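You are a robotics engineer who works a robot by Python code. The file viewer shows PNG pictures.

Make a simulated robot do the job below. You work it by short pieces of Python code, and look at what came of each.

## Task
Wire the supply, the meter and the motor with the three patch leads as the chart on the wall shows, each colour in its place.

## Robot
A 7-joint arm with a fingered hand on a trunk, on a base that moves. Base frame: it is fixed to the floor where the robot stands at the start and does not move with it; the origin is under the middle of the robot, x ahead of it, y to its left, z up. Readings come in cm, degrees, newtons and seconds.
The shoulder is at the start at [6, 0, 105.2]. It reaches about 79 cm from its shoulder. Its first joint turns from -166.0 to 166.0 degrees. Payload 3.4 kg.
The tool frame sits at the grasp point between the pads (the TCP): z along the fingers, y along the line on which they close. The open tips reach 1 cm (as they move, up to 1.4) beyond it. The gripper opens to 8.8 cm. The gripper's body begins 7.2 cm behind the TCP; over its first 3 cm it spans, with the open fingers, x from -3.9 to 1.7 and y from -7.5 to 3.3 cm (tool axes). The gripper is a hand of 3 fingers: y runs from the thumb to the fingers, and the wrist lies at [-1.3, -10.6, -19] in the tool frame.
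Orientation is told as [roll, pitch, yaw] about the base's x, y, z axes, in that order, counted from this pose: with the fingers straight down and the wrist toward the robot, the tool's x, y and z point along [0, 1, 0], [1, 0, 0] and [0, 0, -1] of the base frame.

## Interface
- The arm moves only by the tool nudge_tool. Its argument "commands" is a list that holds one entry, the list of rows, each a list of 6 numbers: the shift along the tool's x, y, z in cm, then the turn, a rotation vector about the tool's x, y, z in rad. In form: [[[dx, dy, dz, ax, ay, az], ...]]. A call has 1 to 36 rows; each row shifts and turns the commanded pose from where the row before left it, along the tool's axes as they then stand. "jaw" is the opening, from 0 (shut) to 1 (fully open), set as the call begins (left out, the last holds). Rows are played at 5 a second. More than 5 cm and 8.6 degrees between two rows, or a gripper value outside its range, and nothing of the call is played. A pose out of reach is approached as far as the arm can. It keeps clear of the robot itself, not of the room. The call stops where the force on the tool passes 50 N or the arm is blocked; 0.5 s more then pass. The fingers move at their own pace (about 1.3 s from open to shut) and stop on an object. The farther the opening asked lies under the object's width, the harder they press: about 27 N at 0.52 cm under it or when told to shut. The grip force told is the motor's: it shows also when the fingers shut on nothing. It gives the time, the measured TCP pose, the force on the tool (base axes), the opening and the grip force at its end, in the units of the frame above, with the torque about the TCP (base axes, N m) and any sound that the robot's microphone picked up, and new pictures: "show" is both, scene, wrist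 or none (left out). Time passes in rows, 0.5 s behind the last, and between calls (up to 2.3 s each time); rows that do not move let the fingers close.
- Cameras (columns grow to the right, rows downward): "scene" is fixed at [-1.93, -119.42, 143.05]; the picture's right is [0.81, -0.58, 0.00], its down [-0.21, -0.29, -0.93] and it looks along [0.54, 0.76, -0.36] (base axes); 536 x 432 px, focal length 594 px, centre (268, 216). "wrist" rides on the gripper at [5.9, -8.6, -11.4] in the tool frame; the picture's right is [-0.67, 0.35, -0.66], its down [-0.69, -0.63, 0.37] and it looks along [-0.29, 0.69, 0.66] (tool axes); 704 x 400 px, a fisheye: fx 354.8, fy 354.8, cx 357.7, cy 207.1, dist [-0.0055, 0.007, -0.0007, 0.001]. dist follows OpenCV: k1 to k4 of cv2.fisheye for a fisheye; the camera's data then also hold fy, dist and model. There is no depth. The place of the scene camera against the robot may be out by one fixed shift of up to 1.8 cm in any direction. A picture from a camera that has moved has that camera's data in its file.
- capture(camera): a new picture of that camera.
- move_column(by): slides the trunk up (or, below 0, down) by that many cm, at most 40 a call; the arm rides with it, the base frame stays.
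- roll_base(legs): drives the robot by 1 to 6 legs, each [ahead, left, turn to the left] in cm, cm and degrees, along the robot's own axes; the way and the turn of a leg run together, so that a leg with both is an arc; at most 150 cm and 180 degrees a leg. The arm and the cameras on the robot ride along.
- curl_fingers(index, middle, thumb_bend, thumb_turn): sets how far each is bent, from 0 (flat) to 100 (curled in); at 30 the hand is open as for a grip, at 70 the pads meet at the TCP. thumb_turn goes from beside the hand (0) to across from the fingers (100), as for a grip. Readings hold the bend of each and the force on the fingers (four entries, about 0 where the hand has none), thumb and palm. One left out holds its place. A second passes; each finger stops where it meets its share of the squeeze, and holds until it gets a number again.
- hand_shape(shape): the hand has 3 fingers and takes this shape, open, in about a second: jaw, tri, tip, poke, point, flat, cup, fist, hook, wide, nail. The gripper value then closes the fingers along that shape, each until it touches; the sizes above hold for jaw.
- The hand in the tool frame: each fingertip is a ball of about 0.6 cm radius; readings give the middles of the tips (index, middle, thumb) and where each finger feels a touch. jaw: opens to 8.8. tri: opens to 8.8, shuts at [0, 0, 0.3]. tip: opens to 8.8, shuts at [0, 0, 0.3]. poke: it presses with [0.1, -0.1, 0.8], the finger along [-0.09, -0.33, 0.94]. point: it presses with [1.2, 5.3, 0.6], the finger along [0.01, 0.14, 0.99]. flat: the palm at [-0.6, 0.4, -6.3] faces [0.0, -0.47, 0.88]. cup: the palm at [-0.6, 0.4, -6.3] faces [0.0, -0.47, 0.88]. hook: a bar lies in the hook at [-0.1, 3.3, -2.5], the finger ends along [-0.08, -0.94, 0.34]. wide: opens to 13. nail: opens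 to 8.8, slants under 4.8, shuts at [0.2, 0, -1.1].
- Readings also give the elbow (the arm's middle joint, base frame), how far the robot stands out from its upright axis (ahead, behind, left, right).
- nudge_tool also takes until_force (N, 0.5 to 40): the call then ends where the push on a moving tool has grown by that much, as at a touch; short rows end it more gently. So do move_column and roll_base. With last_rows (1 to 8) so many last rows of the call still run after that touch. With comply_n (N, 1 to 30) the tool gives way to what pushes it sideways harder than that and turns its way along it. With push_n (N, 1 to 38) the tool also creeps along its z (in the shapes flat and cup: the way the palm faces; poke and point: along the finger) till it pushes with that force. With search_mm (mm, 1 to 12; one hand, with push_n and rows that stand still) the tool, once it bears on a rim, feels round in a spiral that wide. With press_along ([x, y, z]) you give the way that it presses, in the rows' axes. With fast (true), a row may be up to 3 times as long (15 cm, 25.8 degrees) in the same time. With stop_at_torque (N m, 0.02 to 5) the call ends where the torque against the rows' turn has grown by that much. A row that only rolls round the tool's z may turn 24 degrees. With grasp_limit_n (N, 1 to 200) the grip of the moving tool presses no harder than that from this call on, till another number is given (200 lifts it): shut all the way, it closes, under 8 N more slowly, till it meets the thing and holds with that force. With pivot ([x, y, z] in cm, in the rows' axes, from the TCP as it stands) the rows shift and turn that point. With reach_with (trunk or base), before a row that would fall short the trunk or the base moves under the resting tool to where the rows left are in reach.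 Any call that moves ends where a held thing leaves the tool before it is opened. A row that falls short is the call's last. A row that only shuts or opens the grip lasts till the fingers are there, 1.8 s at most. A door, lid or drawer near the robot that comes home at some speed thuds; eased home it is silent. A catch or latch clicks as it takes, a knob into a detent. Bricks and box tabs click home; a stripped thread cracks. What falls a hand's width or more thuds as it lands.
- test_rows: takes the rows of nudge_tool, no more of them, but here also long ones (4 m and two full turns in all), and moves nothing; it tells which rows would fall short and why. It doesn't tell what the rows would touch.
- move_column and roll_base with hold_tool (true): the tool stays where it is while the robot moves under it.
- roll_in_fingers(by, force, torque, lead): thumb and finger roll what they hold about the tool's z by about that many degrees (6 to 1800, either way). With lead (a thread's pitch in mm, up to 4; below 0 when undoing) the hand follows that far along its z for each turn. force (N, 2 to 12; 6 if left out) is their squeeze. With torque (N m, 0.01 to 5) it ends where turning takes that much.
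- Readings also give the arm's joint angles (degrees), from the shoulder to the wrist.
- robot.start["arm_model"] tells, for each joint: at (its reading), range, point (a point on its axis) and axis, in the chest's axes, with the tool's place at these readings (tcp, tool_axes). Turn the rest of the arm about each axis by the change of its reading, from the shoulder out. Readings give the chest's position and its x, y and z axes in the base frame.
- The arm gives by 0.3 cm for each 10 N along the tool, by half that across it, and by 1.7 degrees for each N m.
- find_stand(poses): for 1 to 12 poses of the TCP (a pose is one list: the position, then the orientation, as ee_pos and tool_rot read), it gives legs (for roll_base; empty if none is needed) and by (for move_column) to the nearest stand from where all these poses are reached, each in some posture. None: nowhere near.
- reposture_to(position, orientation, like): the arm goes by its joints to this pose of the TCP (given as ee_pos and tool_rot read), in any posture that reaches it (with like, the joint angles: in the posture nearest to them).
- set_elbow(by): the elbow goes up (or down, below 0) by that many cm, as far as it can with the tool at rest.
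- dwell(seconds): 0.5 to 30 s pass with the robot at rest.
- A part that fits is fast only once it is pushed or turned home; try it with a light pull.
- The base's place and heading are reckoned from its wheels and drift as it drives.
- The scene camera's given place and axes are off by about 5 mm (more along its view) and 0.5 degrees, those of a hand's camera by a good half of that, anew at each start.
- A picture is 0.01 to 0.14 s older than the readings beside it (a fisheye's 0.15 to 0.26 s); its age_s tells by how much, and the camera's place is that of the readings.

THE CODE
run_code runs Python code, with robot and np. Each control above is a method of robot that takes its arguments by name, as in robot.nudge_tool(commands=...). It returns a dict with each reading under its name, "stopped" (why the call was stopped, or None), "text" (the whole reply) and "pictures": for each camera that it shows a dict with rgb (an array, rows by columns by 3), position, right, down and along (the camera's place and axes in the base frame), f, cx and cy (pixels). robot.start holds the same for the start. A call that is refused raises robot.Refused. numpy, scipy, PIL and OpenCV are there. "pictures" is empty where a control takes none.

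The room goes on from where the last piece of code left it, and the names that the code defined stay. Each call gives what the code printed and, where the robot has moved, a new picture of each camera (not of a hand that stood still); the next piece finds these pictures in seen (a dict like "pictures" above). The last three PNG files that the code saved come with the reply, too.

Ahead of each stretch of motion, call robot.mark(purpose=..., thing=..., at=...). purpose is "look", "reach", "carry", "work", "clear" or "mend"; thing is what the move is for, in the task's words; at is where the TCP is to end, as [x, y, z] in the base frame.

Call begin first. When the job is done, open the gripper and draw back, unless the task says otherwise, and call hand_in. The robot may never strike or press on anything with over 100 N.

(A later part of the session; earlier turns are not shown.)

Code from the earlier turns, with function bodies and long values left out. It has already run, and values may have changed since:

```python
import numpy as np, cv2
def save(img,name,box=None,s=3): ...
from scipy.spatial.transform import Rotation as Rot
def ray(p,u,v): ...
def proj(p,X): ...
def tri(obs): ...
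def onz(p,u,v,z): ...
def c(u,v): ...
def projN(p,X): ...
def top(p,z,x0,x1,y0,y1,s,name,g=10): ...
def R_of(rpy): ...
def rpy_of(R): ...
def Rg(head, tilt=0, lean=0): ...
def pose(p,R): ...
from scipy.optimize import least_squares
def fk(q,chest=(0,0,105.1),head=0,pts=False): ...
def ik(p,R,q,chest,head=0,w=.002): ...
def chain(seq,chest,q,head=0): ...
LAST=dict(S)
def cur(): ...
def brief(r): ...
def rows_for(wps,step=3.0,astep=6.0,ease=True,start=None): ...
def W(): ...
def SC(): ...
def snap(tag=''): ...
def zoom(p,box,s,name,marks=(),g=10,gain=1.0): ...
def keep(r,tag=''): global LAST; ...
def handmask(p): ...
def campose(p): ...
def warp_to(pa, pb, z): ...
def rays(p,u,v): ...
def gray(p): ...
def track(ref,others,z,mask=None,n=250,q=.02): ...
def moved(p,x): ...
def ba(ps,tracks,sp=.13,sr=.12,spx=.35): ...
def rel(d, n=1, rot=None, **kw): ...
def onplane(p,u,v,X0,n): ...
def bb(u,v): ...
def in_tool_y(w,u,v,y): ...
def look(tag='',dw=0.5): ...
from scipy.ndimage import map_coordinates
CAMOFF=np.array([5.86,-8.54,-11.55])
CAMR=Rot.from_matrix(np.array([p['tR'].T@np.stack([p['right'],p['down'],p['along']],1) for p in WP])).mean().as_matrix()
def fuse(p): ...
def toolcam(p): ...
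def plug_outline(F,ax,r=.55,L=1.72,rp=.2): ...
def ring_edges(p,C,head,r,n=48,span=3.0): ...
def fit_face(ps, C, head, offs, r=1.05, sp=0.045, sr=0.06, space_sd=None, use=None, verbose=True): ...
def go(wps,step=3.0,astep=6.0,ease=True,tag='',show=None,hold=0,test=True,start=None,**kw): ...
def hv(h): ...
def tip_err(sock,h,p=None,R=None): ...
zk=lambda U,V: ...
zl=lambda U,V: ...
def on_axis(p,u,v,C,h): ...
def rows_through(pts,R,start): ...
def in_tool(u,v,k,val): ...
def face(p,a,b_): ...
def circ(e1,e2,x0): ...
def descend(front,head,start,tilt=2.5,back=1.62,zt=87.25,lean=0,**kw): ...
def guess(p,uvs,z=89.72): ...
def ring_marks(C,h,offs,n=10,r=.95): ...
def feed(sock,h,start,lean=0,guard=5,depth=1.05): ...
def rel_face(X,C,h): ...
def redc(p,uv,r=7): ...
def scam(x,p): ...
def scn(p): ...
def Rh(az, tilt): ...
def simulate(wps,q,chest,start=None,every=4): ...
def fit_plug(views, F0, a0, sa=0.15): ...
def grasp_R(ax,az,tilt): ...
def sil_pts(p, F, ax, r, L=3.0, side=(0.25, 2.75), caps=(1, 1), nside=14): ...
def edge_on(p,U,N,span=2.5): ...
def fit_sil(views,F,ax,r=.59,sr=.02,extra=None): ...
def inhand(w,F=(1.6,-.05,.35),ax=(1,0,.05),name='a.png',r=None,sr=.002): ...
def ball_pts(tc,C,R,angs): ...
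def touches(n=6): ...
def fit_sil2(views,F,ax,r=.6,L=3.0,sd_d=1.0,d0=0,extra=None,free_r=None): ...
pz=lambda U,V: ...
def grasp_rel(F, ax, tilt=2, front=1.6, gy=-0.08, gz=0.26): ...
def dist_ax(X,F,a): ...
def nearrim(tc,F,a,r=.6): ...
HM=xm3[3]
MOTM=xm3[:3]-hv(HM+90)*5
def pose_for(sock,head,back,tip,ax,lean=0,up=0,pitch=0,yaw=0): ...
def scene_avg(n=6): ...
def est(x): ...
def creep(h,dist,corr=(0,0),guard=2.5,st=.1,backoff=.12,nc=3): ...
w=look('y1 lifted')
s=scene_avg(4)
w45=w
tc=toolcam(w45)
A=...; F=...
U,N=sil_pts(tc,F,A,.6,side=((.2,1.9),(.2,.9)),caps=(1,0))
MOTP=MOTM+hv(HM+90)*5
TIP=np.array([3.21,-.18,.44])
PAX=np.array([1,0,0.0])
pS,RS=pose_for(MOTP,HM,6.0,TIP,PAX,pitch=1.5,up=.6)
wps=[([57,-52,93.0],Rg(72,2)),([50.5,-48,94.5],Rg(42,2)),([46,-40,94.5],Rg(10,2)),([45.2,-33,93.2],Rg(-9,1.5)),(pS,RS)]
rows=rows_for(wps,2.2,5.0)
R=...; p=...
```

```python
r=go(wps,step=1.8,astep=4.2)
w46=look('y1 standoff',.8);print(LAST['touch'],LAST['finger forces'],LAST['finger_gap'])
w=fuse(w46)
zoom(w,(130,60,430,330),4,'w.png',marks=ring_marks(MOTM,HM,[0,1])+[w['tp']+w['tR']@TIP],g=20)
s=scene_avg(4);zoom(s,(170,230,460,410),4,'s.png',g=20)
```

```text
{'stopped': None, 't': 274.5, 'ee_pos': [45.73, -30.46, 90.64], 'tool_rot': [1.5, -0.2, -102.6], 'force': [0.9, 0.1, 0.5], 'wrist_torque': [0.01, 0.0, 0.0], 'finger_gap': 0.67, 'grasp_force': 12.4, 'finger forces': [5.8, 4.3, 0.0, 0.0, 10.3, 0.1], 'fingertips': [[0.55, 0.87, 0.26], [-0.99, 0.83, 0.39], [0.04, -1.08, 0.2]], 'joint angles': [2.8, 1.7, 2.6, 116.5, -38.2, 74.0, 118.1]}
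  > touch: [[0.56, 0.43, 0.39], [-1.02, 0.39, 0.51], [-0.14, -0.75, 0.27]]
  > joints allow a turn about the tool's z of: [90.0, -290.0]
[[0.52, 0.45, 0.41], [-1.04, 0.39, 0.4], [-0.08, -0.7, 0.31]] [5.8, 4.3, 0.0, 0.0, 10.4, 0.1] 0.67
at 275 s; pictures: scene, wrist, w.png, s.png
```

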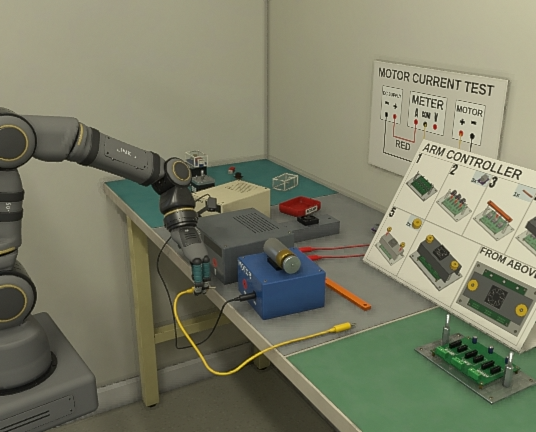

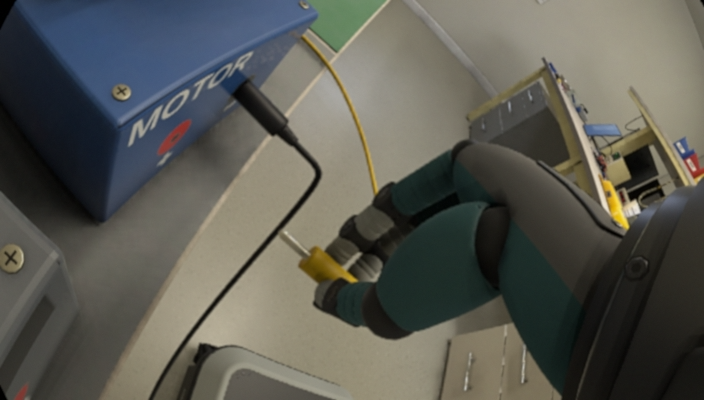

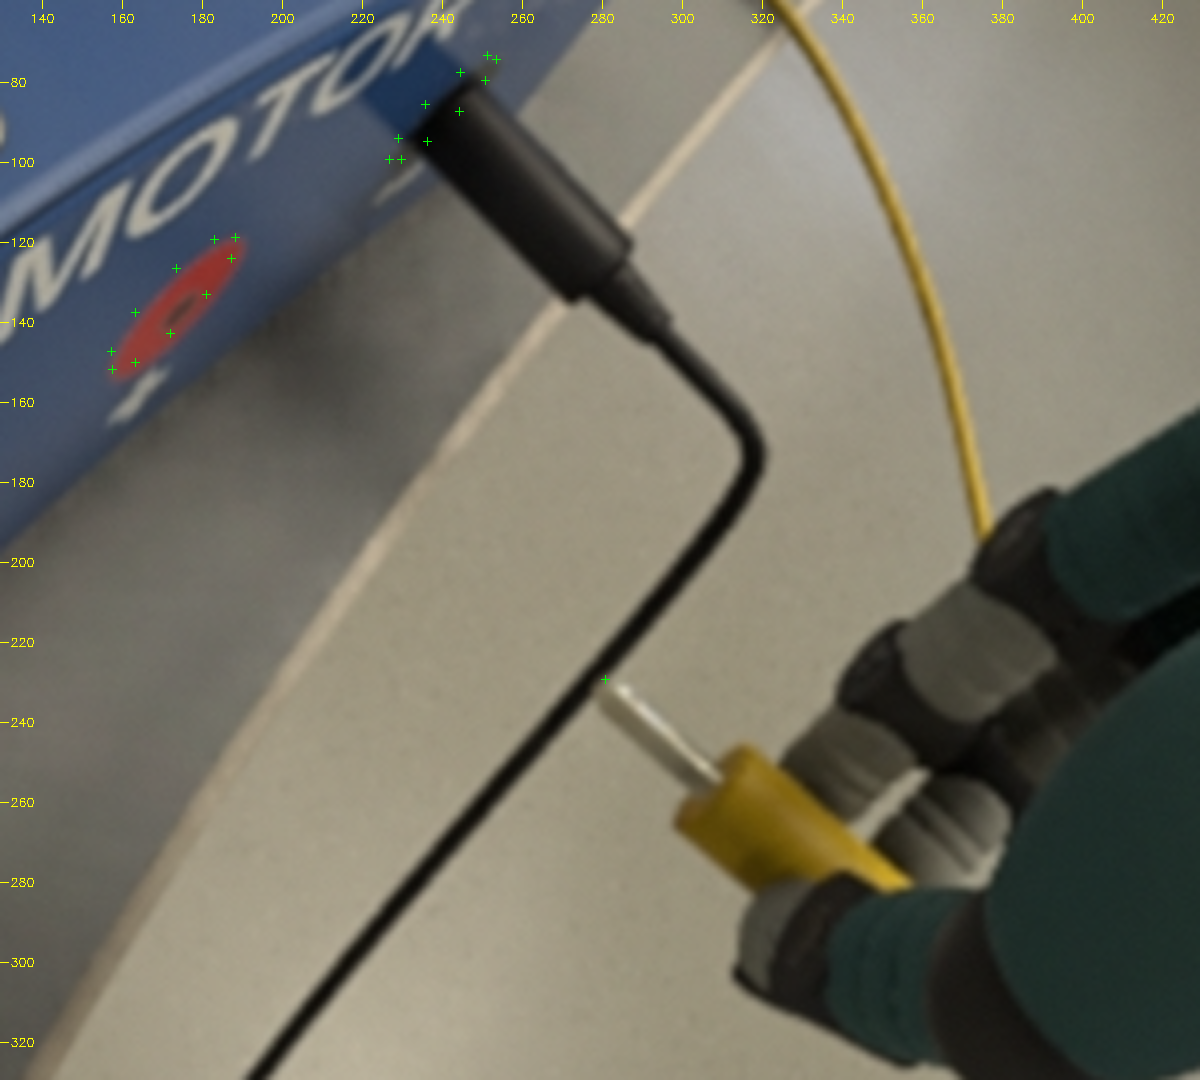

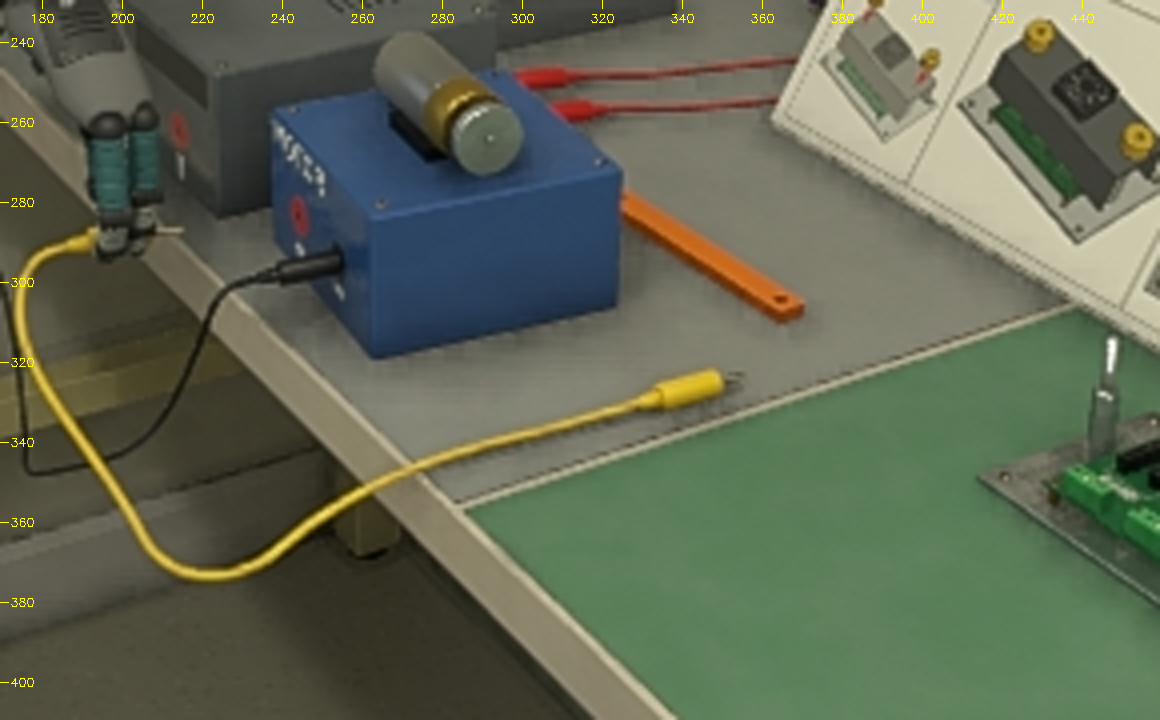

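```python
ws=[fuse(snap('y1 so')) for i in range(3)]
w=dict(ws[-1]);w['rgb']=np.mean([x['rgb'] for x in ws],0).round().astype('u1')
print([x['position'] for x in ws])
SCL=MOTM+hv(HM)*.87+hv(HM+90)*8.15+[0,0,4.31];SCRr=MOTM+hv(HM)*.87-hv(HM+90)*3.15+[0,0,4.31]
zoom(w,(100,70,210,180),9,'a.png',marks=ring_marks(MOTM,HM,[1],n=16)+[MOTP,SCL],gain=1.2)
zoom(w,(265,215,375,305),9,'b.png',marks=[w['tp']+w['tR']@TIP],gain=1.2)
s=scene_avg(8);sc=scn(s)
OFF=np.array([.3,.13,0])
zoom(sc,(180,265,260,310),13,'s.png',marks=[w['tp']+w['tR']@TIP-OFF,MOTP-OFF,MOTM-OFF],gain=1.3)
print(proj(sc,w['tp']+w['tR']@TIP-OFF),proj(sc,MOTP-OFF),proj(sc,MOTM-OFF))
```

```text
[array([ 52.953, -23.31 , 102.298]), array([ 52.953, -23.31 , 102.298]), array([ 52.953, -23.31 , 102.298])]
[214.372 286.568] [244.366 283.596] [253.951 294.907]
at 275 s; pictures: a.png, b.png, s.png
```

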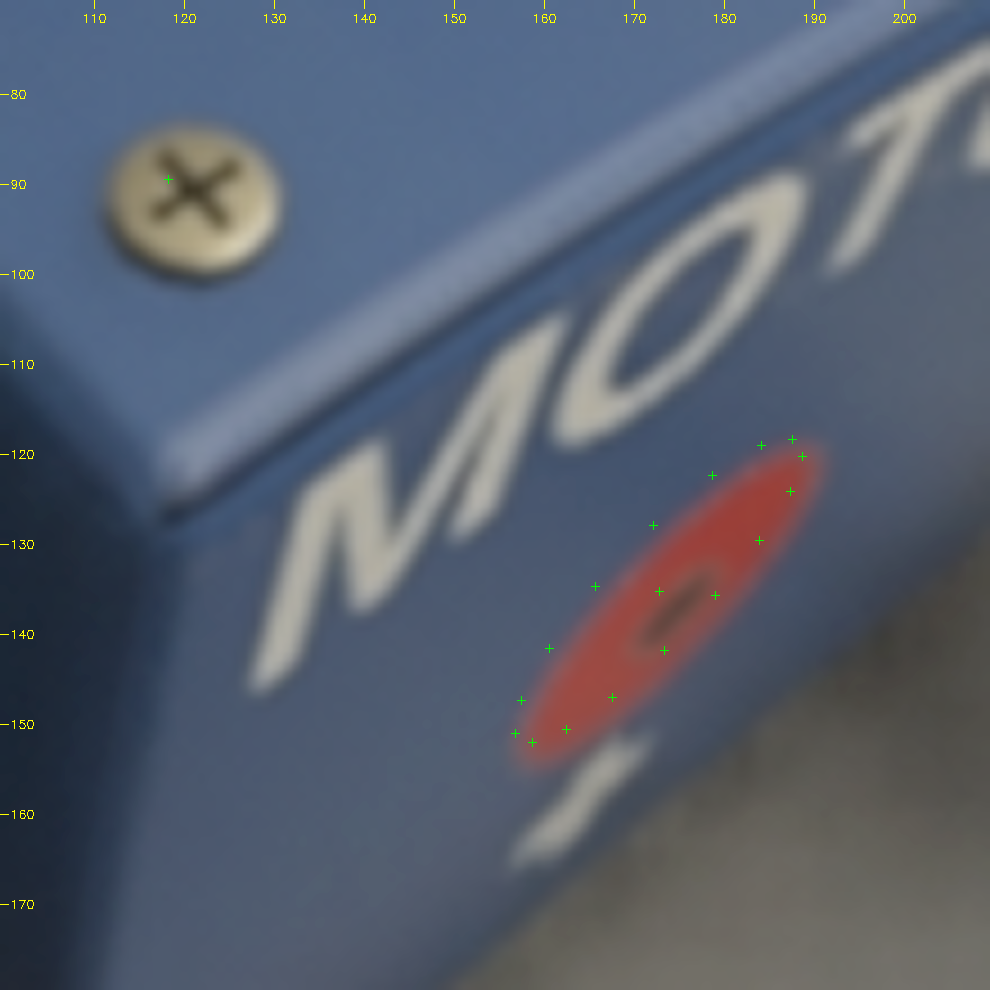

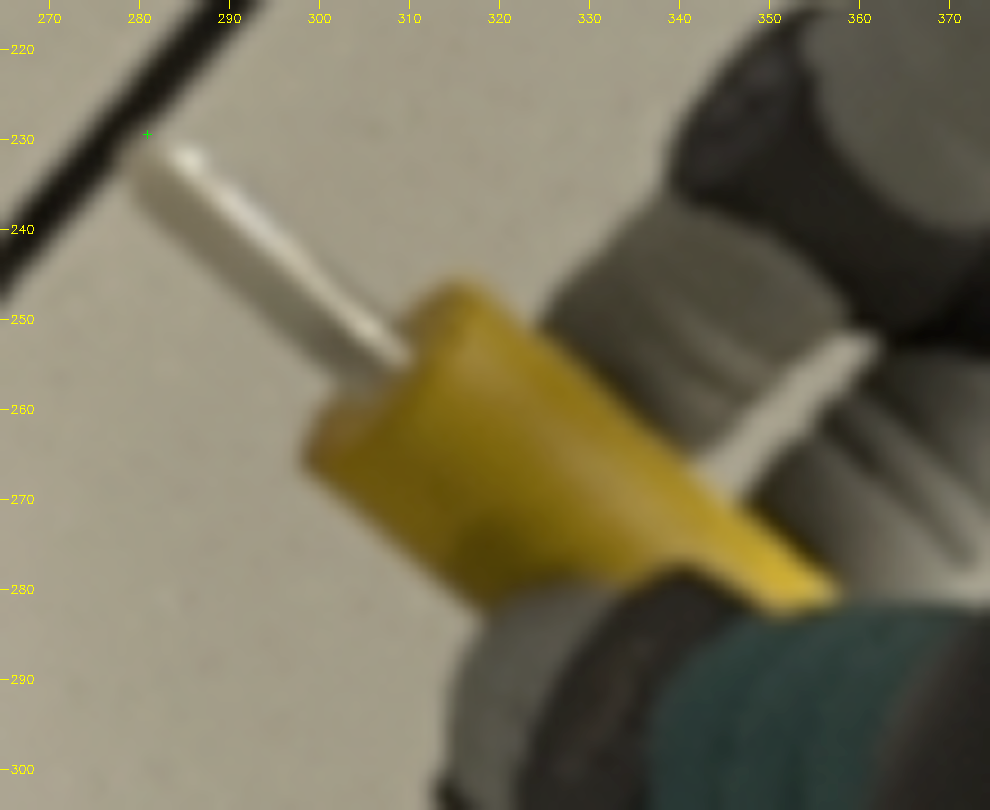

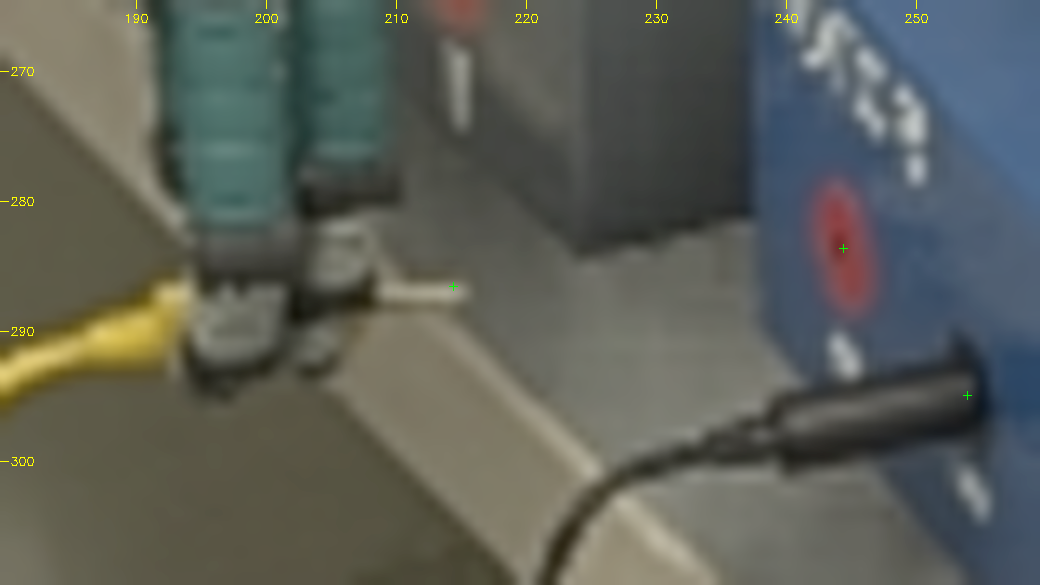

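```python
def reloc(w,feats,sp=.12,sr=.12):
    # adjust the wrist picture's pose to known points of a device
    def f(x):
        q=moved(w,x);return np.r_[np.concatenate([(proj(q,X)-uv)/s_ for X,uv,s_ in feats]),x[:3]/sp,np.degrees(x[3:])/sr]
    s_=least_squares(f,np.zeros(6),x_scale=[.1]*3+[.002]*3);q=moved(w,s_.x);print('shift',s_.x[:3],'turn',np.degrees(s_.x[3:]),'res',s_.fun[:-6])
    Rc=np.stack([q['right'],q['down'],q['along']],1);q['tR']=Rc@CAMR.T;q['tp']=q['position']-q['tR']@CAMOFF
    return q
zoom(w,(285,0,335,40),12,'a.png',marks=[SCRr],gain=1.2)
zoom(sc,(180,275,225,300),24,'s.png',marks=[w['tp']+w['tR']@(TIP-PAX*d)-OFF for d in (0,1.7,4.7,5.9)],gain=1.3,g=5)
print([proj(sc,w['tp']+w['tR']@(TIP-PAX*d)-OFF) for d in (0,1.7,4.7,5.9)])
q=reloc(w,[(MOTP,(174.6,137.4),.4),(SCL,(120.9,90.6),.6)])
print(proj(q,SCRr))
np.set_printoptions(linewidth=250)
print(s['rgb'][283:295,186:219].mean(2).round().astype(int))
```

```text
[array([214.372, 286.568]), array([205.809, 288.331]), array([190.467, 291.491]), array([184.246, 292.773])]
shift [ 0.118 -0.05  -0.045] turn [-0.086  0.001  0.03 ] res [ 0.217 -1.213 -0.318  1.127]
[305.851   3.77 ]
[[ 61  61  60  60  59  57  54  63  79  57  67  65  62  61  54  60  56  41  55  80  78  70  91  68  63  64  66  63  60  60  60  60  60]
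 [ 62  61  61  60  60  59  56  55  52  46  57  54  52  51  47  47  44  42  67  94  93  86  89  77  62  64  68  65  63  61  63  63  65]
 [ 62  61  60  60  59  58  53  52  63  37  42  42  40  39  36  36  34  42  73  88  93 102  76  93  75  59  62  63  60  63  63  65  65]
 [ 62  62  61  59  57  53  62  69  90  36  26  37  24  33  34  33  29  41  72  92  89  68  41  94  96  68  68  68  74  75  64  67  68]
 [ 61  60  58  55  48  60 129 147 134  56  50  86  48  76  79  72  22  24  36  42  35  25  37 111 129 128 134 137 140 115  71  67  69]
 [ 58  53  54  55  59  80 122 127 118 101  90  91  88  82  77  60  15  19  18  24  21  22  30  65  71  79  86  83  88  71  68  69  72]
 [ 54  70  95 108 131 131 110 105 107 100 106  88  79  78  82  52  15  18  32  51  51  60  77  95  92  91 100 101  88  69  67  71  73]
 [ 93 150 151 143 141 131 104  90  79 113  85  75  74  73  78  51  39  52  81  78  67  66  89  96  93  92  94 103 106  97  72  69  75]
 [133 138 137 130 119 108  97  79  46  99  97  92  89  82  71  42  45  64  80  85  70  82  92  92  91  91  92  93 102 112  97  74  71]
 [ 95  93  94  88  86  80  76  83  29  50  71  71  63  51  30  32  51  69  73  49  71  89  92  92  91  92  92  92  90 103 111  99  74]
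 [ 53  55  56  54  55  54  57  81  36  24  29  29  24  24  24  49  51  32  33  50  82  89  91  91  90  93  94  92  90  89 100 114  96]
 [ 58  59  58  58  57  57  59  63  45  23  26  36  36  50  56  62  61  50  57  85  95  92  91  90  90  90  93  93  91  90  89 101 112]]
at 275 s; pictures: a.png, s.png
```

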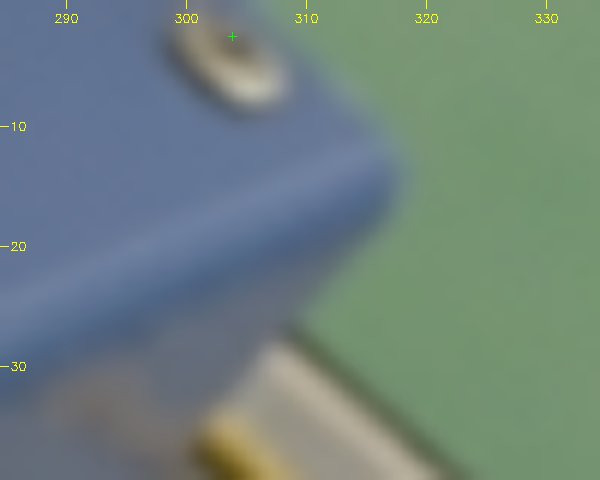

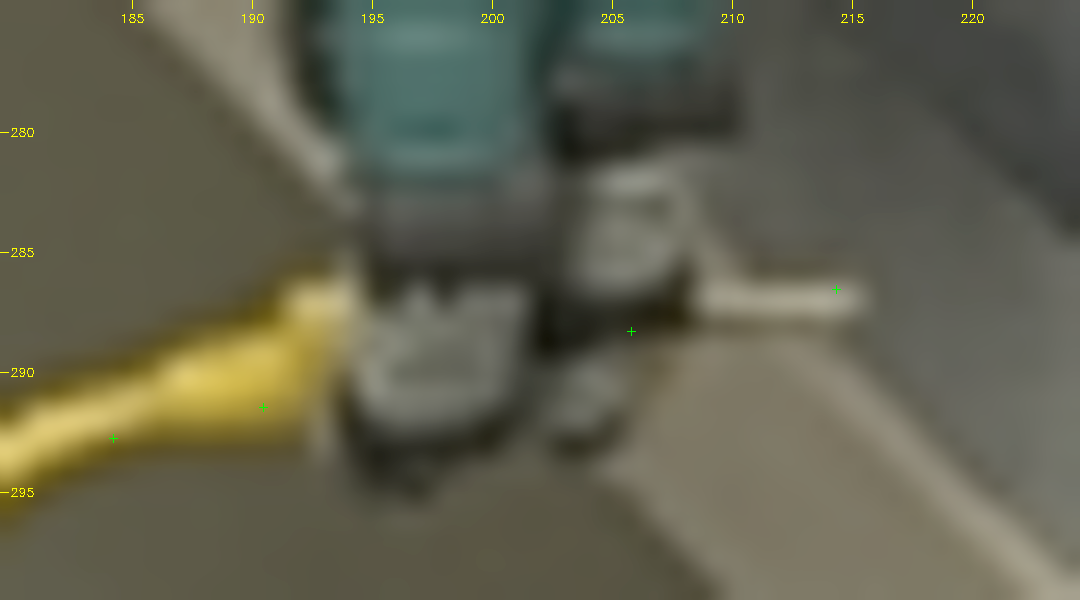

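```python
def fit_inhand(q,sc,wpx,spx,ty,tyaw,F0=(1.55,-.15,.45),sil=dict(side=((.2,1.0),(.2,.9)),caps=(1,0)),bias=.5,off=OFF,sz=None):
    # q: relocated wrist picture; wpx/spx: {distance from the body's front: pixel}; ty: y of the axis at the thumb
    tc=toolcam(q);ax=lambda x:np.array([1,x[3],x[4]])/np.linalg.norm([1,x[3],x[4]]);x=np.r_[F0,0,0,bias,0,0]
    for it in range(3):
        e,wt=edge_on(tc,*sil_pts(tc,x[:3],ax(x),.6,**sil),span=3.5 if it==0 else 2.5)
        def f(x):
            F,A=x[:3],ax(x);U,N=sil_pts(tc,F,A,.6,**sil);res=[(((e-U)*N).sum(1)-x[5])*wt/.6,[(x[5]-bias)/.4]]
            res+=[(proj(tc,F+A*d)-uv)/.7 for d,uv in wpx.items()]
            res+=[(proj(sc,q['tp']+q['tR']@(F+A*d)-off)+x[6:8]-uv)/np.array([.6,.25]) for d,uv in spx.items()]
            res.append([((F-A*F[0])[1]-ty)/.04,(A[1]-tyaw)/.025,x[6]/.3,x[7]/.25])
            if sz is not None: res.append([((F-A*F[0])[2]-sz)/.08])
            return np.concatenate(res)
        s_=least_squares(f,x,loss='soft_l1');x=s_.x
    F,A=x[:3],ax(x);print('front',F,'axis',A,'tip',F+A*1.7,'bias',x[5:],'\nsd',np.sqrt(np.diag(np.linalg.inv(s_.jac.T@s_.jac))),'\nres',s_.fun[len(e):].round(1))
    return F,A
F,A=fit_inhand(q,sc,{1.7:(280.0,231.2)},{1.7:(215.4,287.3),-3.0:(191.3,290.2),-4.2:(185.5,291.2)},-.13,.025)
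tc=toolcam(q);U,N=sil_pts(tc,F,A,.6,side=((.2,1.0),(.2,.9)),caps=(1,0))
zoom(tc,(265,215,375,305),9,'b.png',marks=[tuple(u) for u in U]+[F+A*d for d in (0,.5,1,1.7)],gain=1.2)
print(q['tp']-cur()[0],rel_face(q['tp']+q['tR']@(F+A*1.7),MOTP,HM))
```

```text
front [ 1.556 -0.186  0.532] axis [0.997 0.013 0.078] tip [ 3.251 -0.165  0.664] bias [ 0.458  0.059 -0.406] 
sd [0.035 0.061 0.086 0.015 0.012 0.144 0.24  0.559] 
res [-0.1 -3.1 -1.4 -0.   0.2  0.2  0.8 -0.6  0.  -1.9 -0.5  0.2 -1.6]
[-0.005 -0.05  -0.043] [-5.926 -0.033  0.258]
at 275 s; pictures: b.png
```

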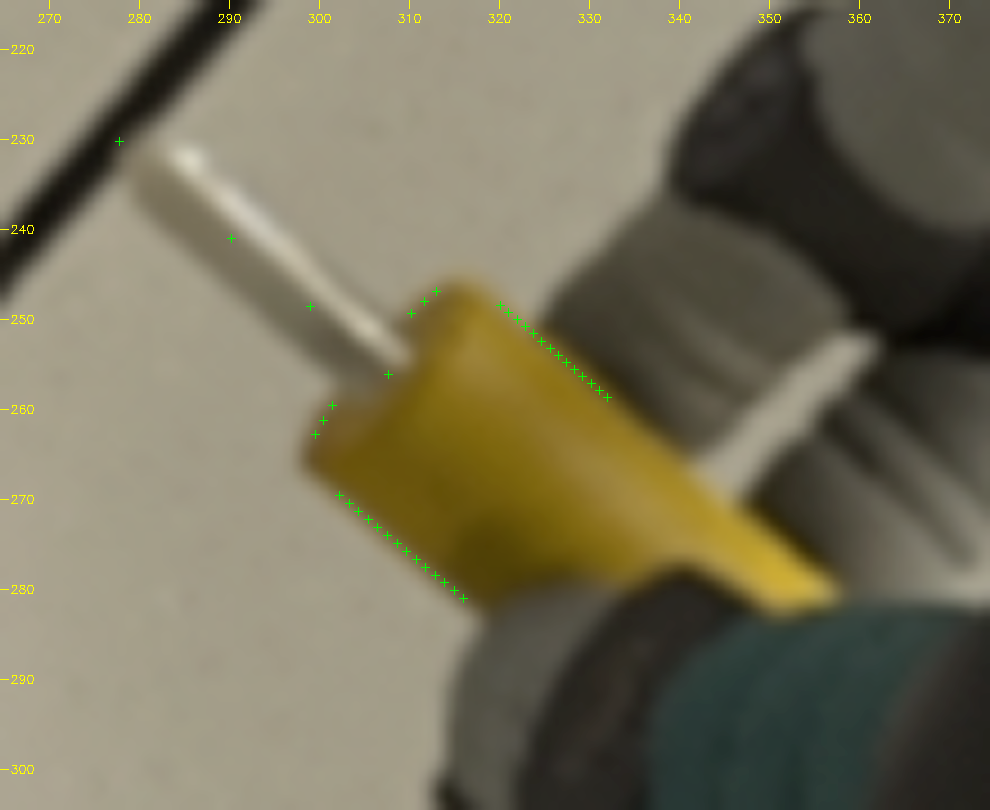

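```python
TIP=np.array([3.24,-.14,.67]);PAX=np.array([.997,.015,.075])
p1,R1=pose_for(MOTP,HM,.8,TIP,PAX)
print(p1,rpy_of(R1))
r=go([(p1,R1)],step=1.0,astep=2,until_force=4)
look('y1 near',.8);print(LAST['touch'],LAST['finger forces'],LAST['finger_gap'])
def wavg(n=3):
    ws=[fuse(snap()) for i in range(n)];w=dict(ws[-1]);w['rgb']=np.mean([x['rgb'] for x in ws],0).round().astype('u1');return w
w=wavg();w47=w
print(tip_err(MOTP,HM),tip_err(MOTP,HM,w['tp'],w['tR']))
zoom(w,(200,30,420,300),4,'w.png',marks=[SCL,SCRr,MOTP,w['tp']+w['tR']@TIP],g=20,gain=1.2)
s=scene_avg(8);sc=scn(s)
zoom(sc,(210,270,260,300),22,'s.png',marks=[w['tp']+w['tR']@(TIP-PAX*d)-OFF for d in (0,4.7,5.9)]+[MOTP-OFF],gain=1.3,g=5)
print([proj(sc,w['tp']+w['tR']@(TIP-PAX*d)-OFF) for d in (0,1.7,4.7,5.9)],proj(w,SCL),proj(w,SCRr))
```

```text
[ 50.766 -31.625  90.167] [   4.301   -0.065 -101.826]
{'stopped': None, 't': 277.9, 'ee_pos': [50.7, -31.73, 90.35], 'tool_rot': [4.2, 0.2, -101.9], 'force': [-0.4, -0.7, -0.6], 'wrist_torque': [0.02, 0.02, 0.01], 'finger_gap': 0.67, 'grasp_force': 11.6, 'finger forces': [5.8, 4.2, 0.0, 0.1, 10.3, 0.0], 'fingertips': [[0.55, 0.87, 0.26], [-0.99, 0.83, 0.39], [0.04, -1.08, 0.2]], 'joint angles': [3.5, 10.2, 1.7, 107.2, -39.7, 71.3, 117.9]}
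  > touch: [[0.5, 0.42, 0.39], [-0.99, 0.4, 0.4], [-0.1, -0.73, 0.29]]
  > joints allow a turn about the tool's z of: [110.0, -70.0]
[[0.53, 0.41, 0.35], [-0.94, 0.35, 0.42], [-0.12, -0.73, 0.28]] [5.9, 4.3, 0.1, 0.0, 10.4, 0.0] 0.67
[-0.834 -0.108  0.177] [-0.868 -0.071  0.111]
[array([240.305, 283.999]), array([232.026, 285.495]), array([217.191, 288.174]), array([211.175, 289.261])] [238.324 209.955] [374.864  69.805]
at 279 s; pictures: scene, wrist, w.png, s.png
```

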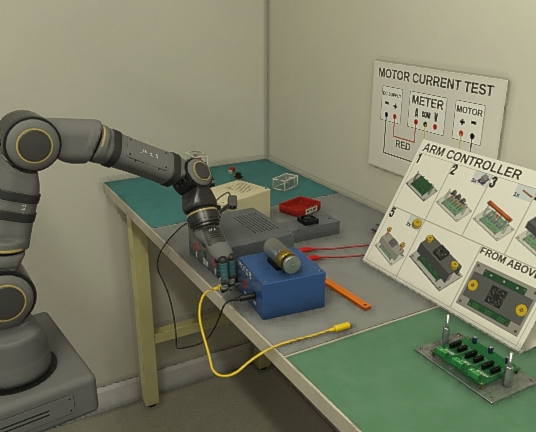

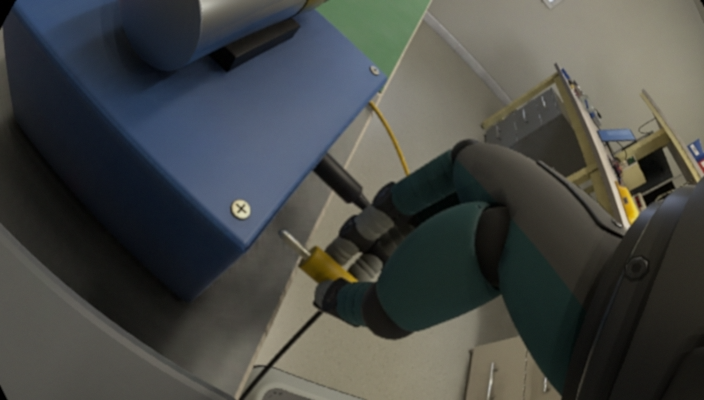

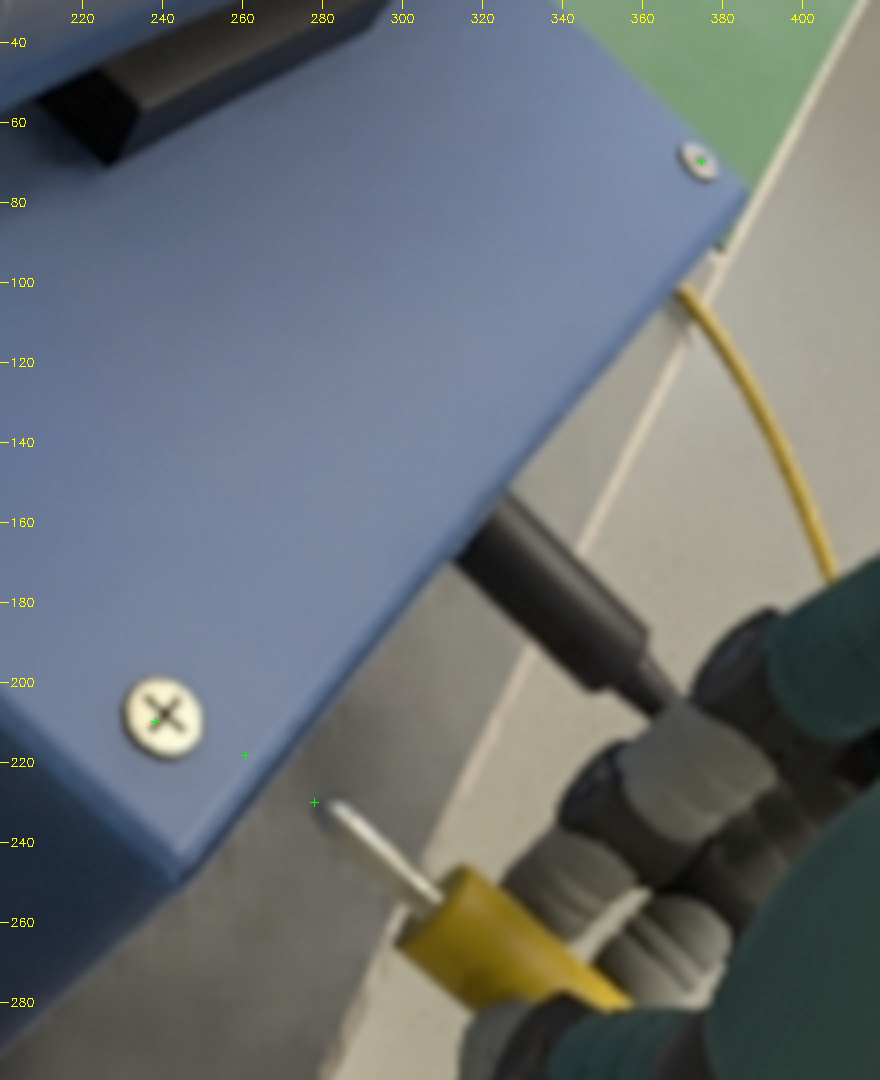

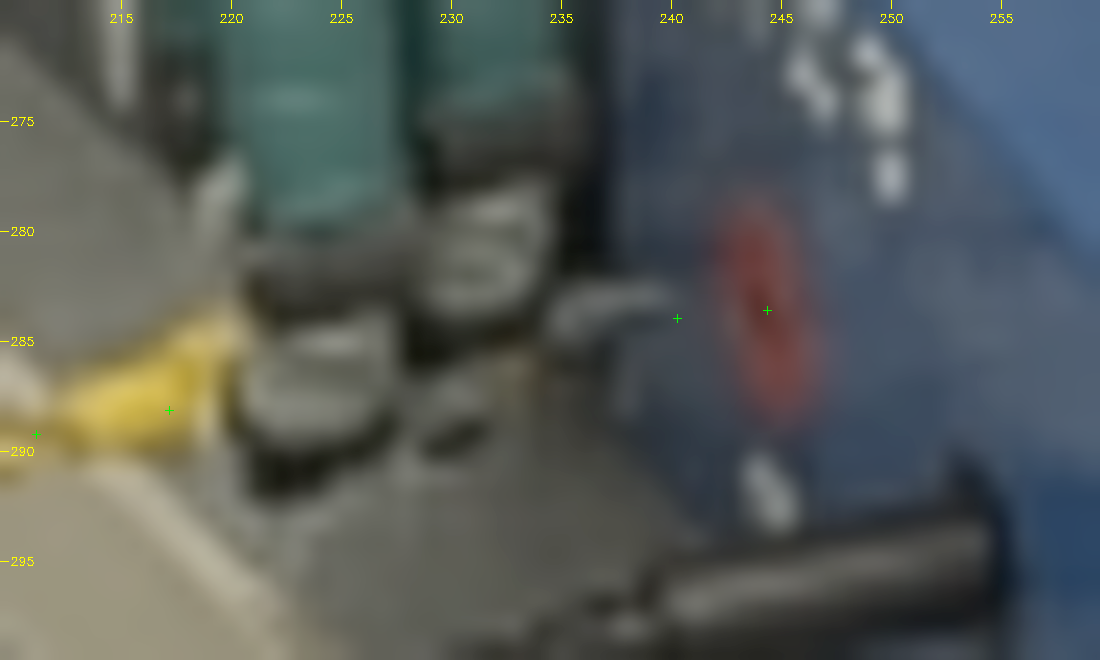

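```python
zoom(w,(225,195,325,275),10,'a.png',gain=1.0)
zoom(w,(360,55,390,85),16,'b.png',gain=1.0)
q=reloc(w,[(SCL,(240.4,208.2),.6),(SCRr,(374.4,69.6),.6)])
F,A=fit_inhand(q,sc,{1.7:(279.6,230.9)},{1.7:(240.4,283.35),-3.0:(217.5,287.5),-4.2:(212,288.9)},-.15,.025)
print(q['tp']-cur()[0],rel_face(q['tp']+q['tR']@(F+A*1.7),MOTP,HM),rel_face(q['tR']@A,0,HM))
print(s['rgb'][279:289,232:249].mean(2).round().astype(int))
# black plug as a check
Fb,Ab,b=fit_sil2([(q,dict(side=((1.0,2.75),(1.0,2.75)),caps=(0,1)))],MOTM,hv(HM),d0=-.1,sd_d=.2,extra=lambda F,A:np.r_[(F[2]-MOTM[2])/.01,(A-hv(HM))/.005])
print(rel_face(Fb,MOTM,HM))
```

```text
shift [0.026 0.108 0.046] turn [-0.037  0.004 -0.049] res [-0.435 -0.03   0.729  0.17 ]
front [ 1.537 -0.165  0.559] axis [0.998 0.009 0.069] tip [ 3.233 -0.15   0.676] bias [ 0.493  0.252 -0.192] 
sd [0.022 0.036 0.049 0.013 0.012 0.124 0.309 0.297] 
res [-0.  -2.1 -0.8 -0.1  0.1 -0.4  0.9 -1.2 -0.2 -0.7 -0.6  0.8 -0.8]
[ 0.     0.149 -0.022] [-0.873  0.047  0.15 ] [1.    0.005 0.005]
[[107  97  69  20   8  17  43  45  51  50  52  56  63  58  58  70  71]
 [ 76  67  72  24   9  17  40  40  44  45  48  54  58  64  60  70  69]
 [ 88  77  56  16   9  16  33  35  38  39  42  50  54  63  60  64  68]
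 [ 81  93  48  22  26  28  36  46  42  43  49  53  55  63  61  63  63]
 [ 80  61  31  49  68  77  73  73  59  49  51  54  44  62  58  61  61]
 [ 32  25  29  71  63  56  43  42  48  51  53  60  44  53  59  59  61]
 [ 21  27  36  48  45  30  42  49  51  51  52  57  55  53  64  65  63]
 [ 57  64  41  28  27  25  46  48  49  50  50  53  60  59  64  64  63]
 [ 63  59  41  40  33  31  49  43  47  49  50  51  57  58  60  60  60]
 [ 58  58  42  40  32  35  49  38  41  44  46  46  49  55  55  54  55]]
front [ 53.667 -37.168  89.742] axis [ 0.975 -0.224  0.015] bias -0.06 r 0.600 sd [0.01  0.014 0.01  0.007 0.008 0.045 0.   ] rms 0.20
[-0.031  0.04   0.   ]
at 279 s; pictures: a.png, b.png
```

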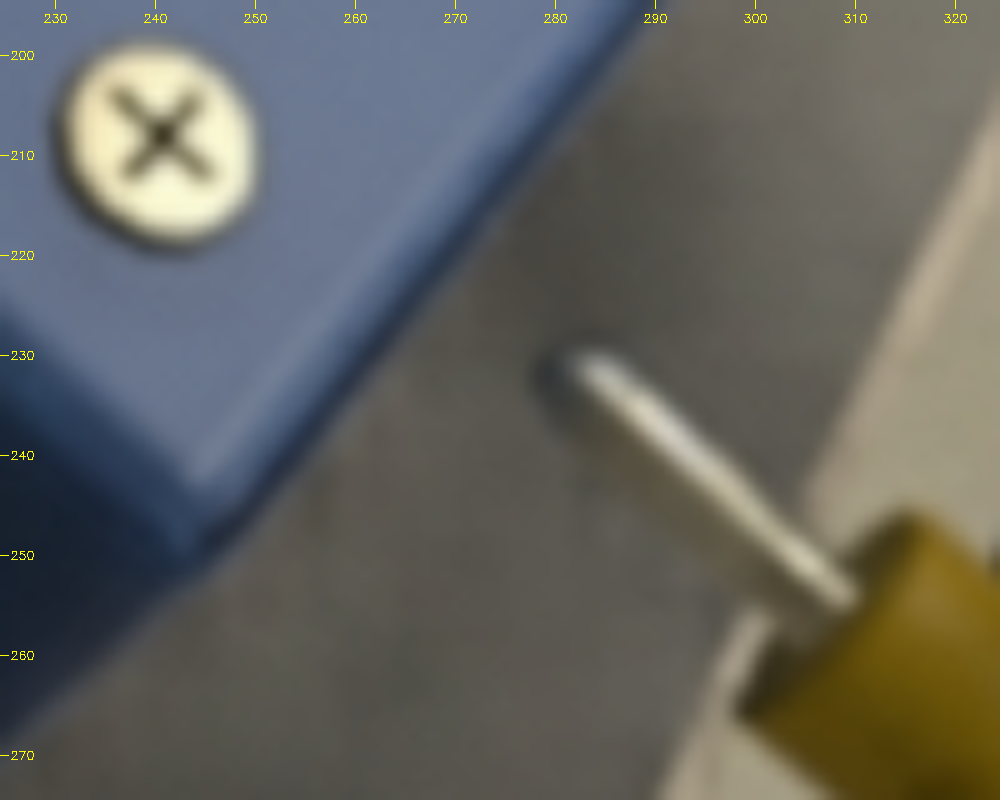

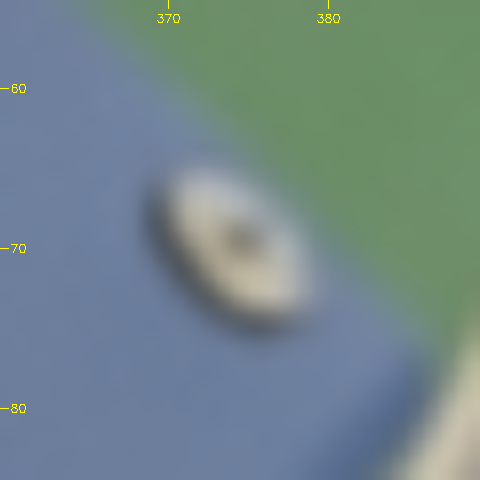

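```python
robot.mark(purpose='work',thing='yellow plug into motor +',at=[53.3,-32.2,90.2])
pbefore=cur()[0]
r=creep(HM,2.1,(-.02,-.17))
look('y1 in',.5);print(LAST['touch'],LAST['finger forces'],LAST['finger_gap'],LAST['mean force'] if 'mean force' in LAST else '')
w=wavg(2);print(tip_err(MOTP,HM))
zoom(w,(225,195,375,305),7,'a.png',gain=1.0)
s=scene_avg(6);sc=scn(s)
zoom(sc,(210,270,260,300),22,'s.png',marks=[MOTP-OFF],gain=1.3,g=5)
```

```text
{'stopped': None, 't': 283.7, 'ee_pos': [51.77, -31.85, 89.97], 'tool_rot': [4.2, 0.2, -101.9], 'force': [0.4, 1.3, -0.1], 'wrist_torque': [-0.01, 0.01, 0.03], 'finger_gap': 0.71, 'grasp_force': 11.9, 'finger forces': [5.8, 4.0, 0.1, 0.1, 10.7, 0.0], 'fingertips': [[0.55, 0.87, 0.26], [-0.84, 0.77, 0.29], [0.07, -1.16, 0.17]], 'joint angles': [3.6, 12.7, 1.5, 104.5, -39.8, 71.1, 117.5]}
  > touch: [[0.51, 0.44, 0.47], [-0.92, 0.44, 0.42], [-0.03, -0.8, 0.33]]
  > joints allow a turn about the tool's z of: [110.0, -70.0]
  > a touch in row 16; it went on from row 22
moved [ 1.063  0.106 -0.38 ]
[[0.5, 0.41, 0.45], [-0.89, 0.38, 0.44], [-0.01, -0.81, 0.32]] [5.6, 3.9, 0.1, 0.0, 11.0, 0.1] 0.71 [-0.06, 0.56, 0.13]
[ 0.307 -0.169 -0.263]
at 284 s; pictures: scene, wrist, a.png, s.png
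```

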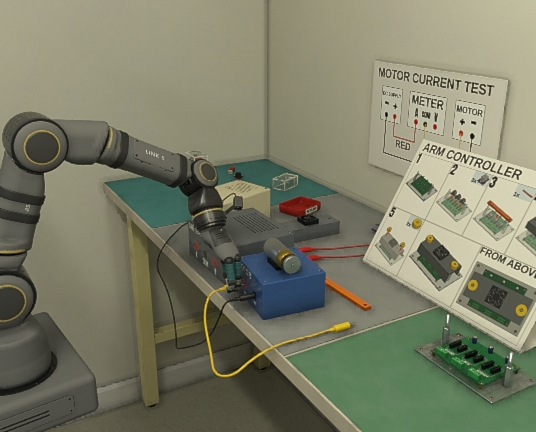

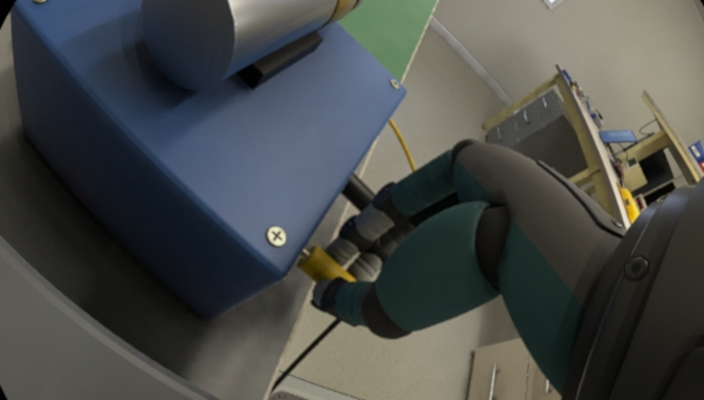

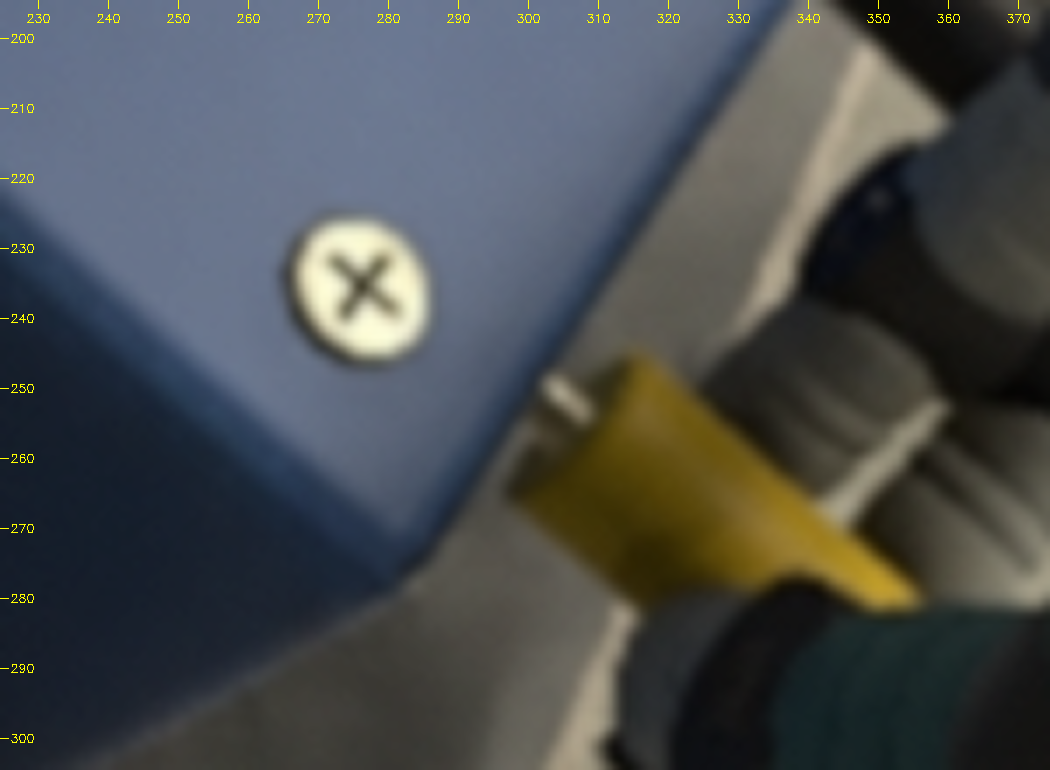

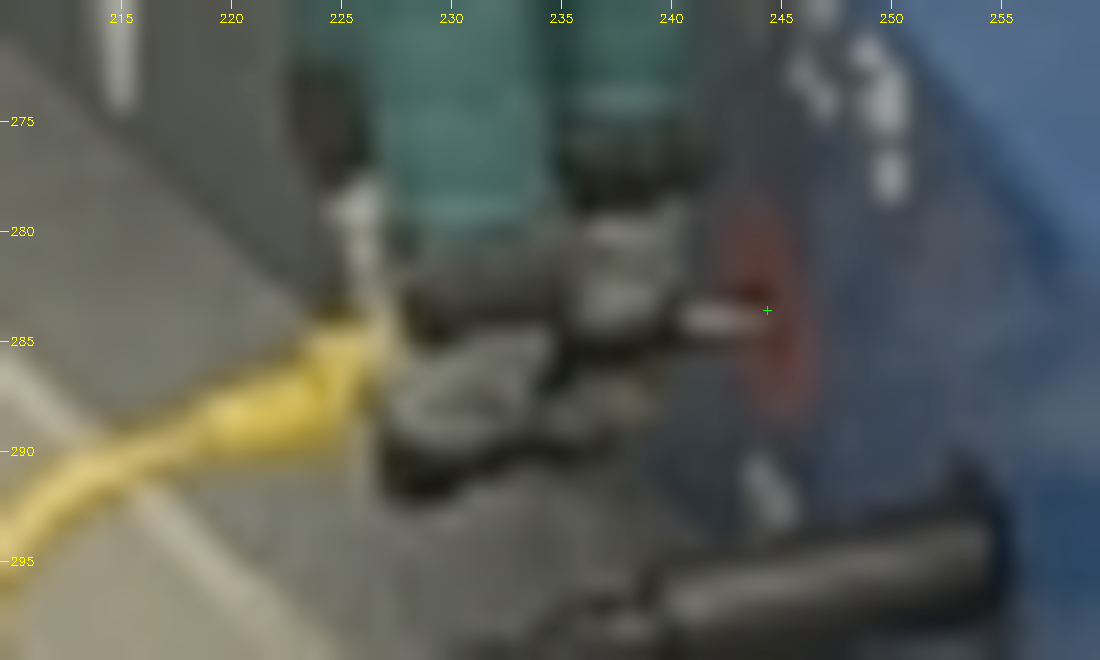

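```python
from scipy.ndimage import gaussian_filter
def dark(w,u,v,r=3,sig=.9):
    im=gaussian_filter(w['rgb'].astype(float).mean(2),sig);us=np.arange(u-r,u+r+.01,.1);vs=np.arange(v-r,v+r+.01,.1);U,V=np.meshgrid(us,vs)
    g=map_coordinates(im,[V,U],order=3);i=np.unravel_index(g.argmin(),g.shape);return np.array([U[i],V[i]])
a=dark(w,276.4,235.3,2);b=dark(w,394.5,83.5,1.5);print(a,b,dark(w47,240.6,208,2),dark(w47,374.6,69.4,1.5))
q=reloc(w,[(SCL,a,.6),(SCRr,b,.6)])
F,A=fit_inhand(q,sc,{},{-3.0:(223.8,287.4),-4.2:(218.3,288.8),1.0:(242.2,284.4)},-.19,.01)
print(q['tp']-cur()[0],rel_face(q['tp']+q['tR']@(F+A*1.7),MOTP,HM),rel_face(q['tR']@A,0,HM))
zoom(w,(380,70,410,100),16,'b.png',marks=[a,b])
```

```text
[276.3 235.3] [393.  85.] [240.8 208.1] [373.1  70.9]
shift [0.099 0.128 0.224] turn [-0.098  0.012 -0.041] res [-0.625  0.181  1.222 -0.492]
front [ 1.585 -0.138  0.607] axis [0.997 0.026 0.079] tip [ 3.279 -0.095  0.741] bias [0.518 0.088 0.049] 
sd [0.02  0.033 0.044 0.017 0.015 0.119 0.283 0.225] 
res [ 0.  -0.7  1.  -1.5 -0.5  1.4 -0.5  0.3  0.6  0.3  0.2]
[0.088 0.182 0.249] [ 0.398 -0.015 -0.079] [ 1.    -0.011 -0.005]
at 284 s; pictures: b.png
```

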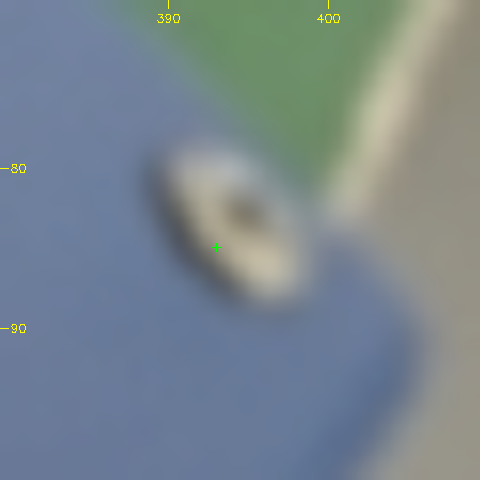

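```python
p0=cur()[0]
r=rel(hv(HM)*2.0,13,until_force=16,grasp_limit_n=22)
print('moved',rel_face(cur()[0],p0,HM))
look('y1 push',.5);print(LAST['touch'],LAST['finger forces'],LAST['finger_gap'],LAST['mean force'])
w=wavg(2);print(tip_err(MOTP,HM))
zoom(w,(245,195,395,305),7,'a.png',gain=1.0)
s=scene_avg(6);sc=scn(s)
zoom(sc,(210,270,260,300),22,'s.png',marks=[MOTP-OFF,MOTP-OFF-hv(HM)*3],gain=1.3,g=5)
```

```text
{'stopped': None, 't': 287.3, 'ee_pos': [53.32, -32.43, 90.15], 'tool_rot': [4.1, 0.0, -102.0], 'force': [-9.5, 3.0, 2.1], 'wrist_torque': [0.02, 0.08, -0.02], 'finger_gap': 0.56, 'grasp_force': 22.1, 'finger forces': [11.3, 7.5, 0.0, 0.1, 19.0, 0.1], 'fingertips': [[0.27, 0.76, 0.25], [-0.92, 0.8, 0.23], [-0.32, -1.13, 0.25]], 'joint angles': [3.9, 16.3, 1.1, 99.6, -39.5, 72.2, 116.0]}
  > touch: [[0.3, 0.4, 0.47], [-0.92, 0.41, 0.39], [-0.32, -0.69, 0.33]]
  > joints allow a turn about the tool's z of: [90.0, -70.0]
  > heard: snap
moved [ 1.561 -0.059  0.24 ]
[[0.26, 0.38, 0.4], [-0.94, 0.38, 0.54], [-0.19, -0.83, 0.4]] [10.6, 7.7, 0.1, 0.0, 18.2, 0.1] 0.5 [-10.22, 2.78, 2.51]
[ 1.858 -0.237 -0.009]
at 288 s; pictures: scene, wrist, a.png, s.png
```

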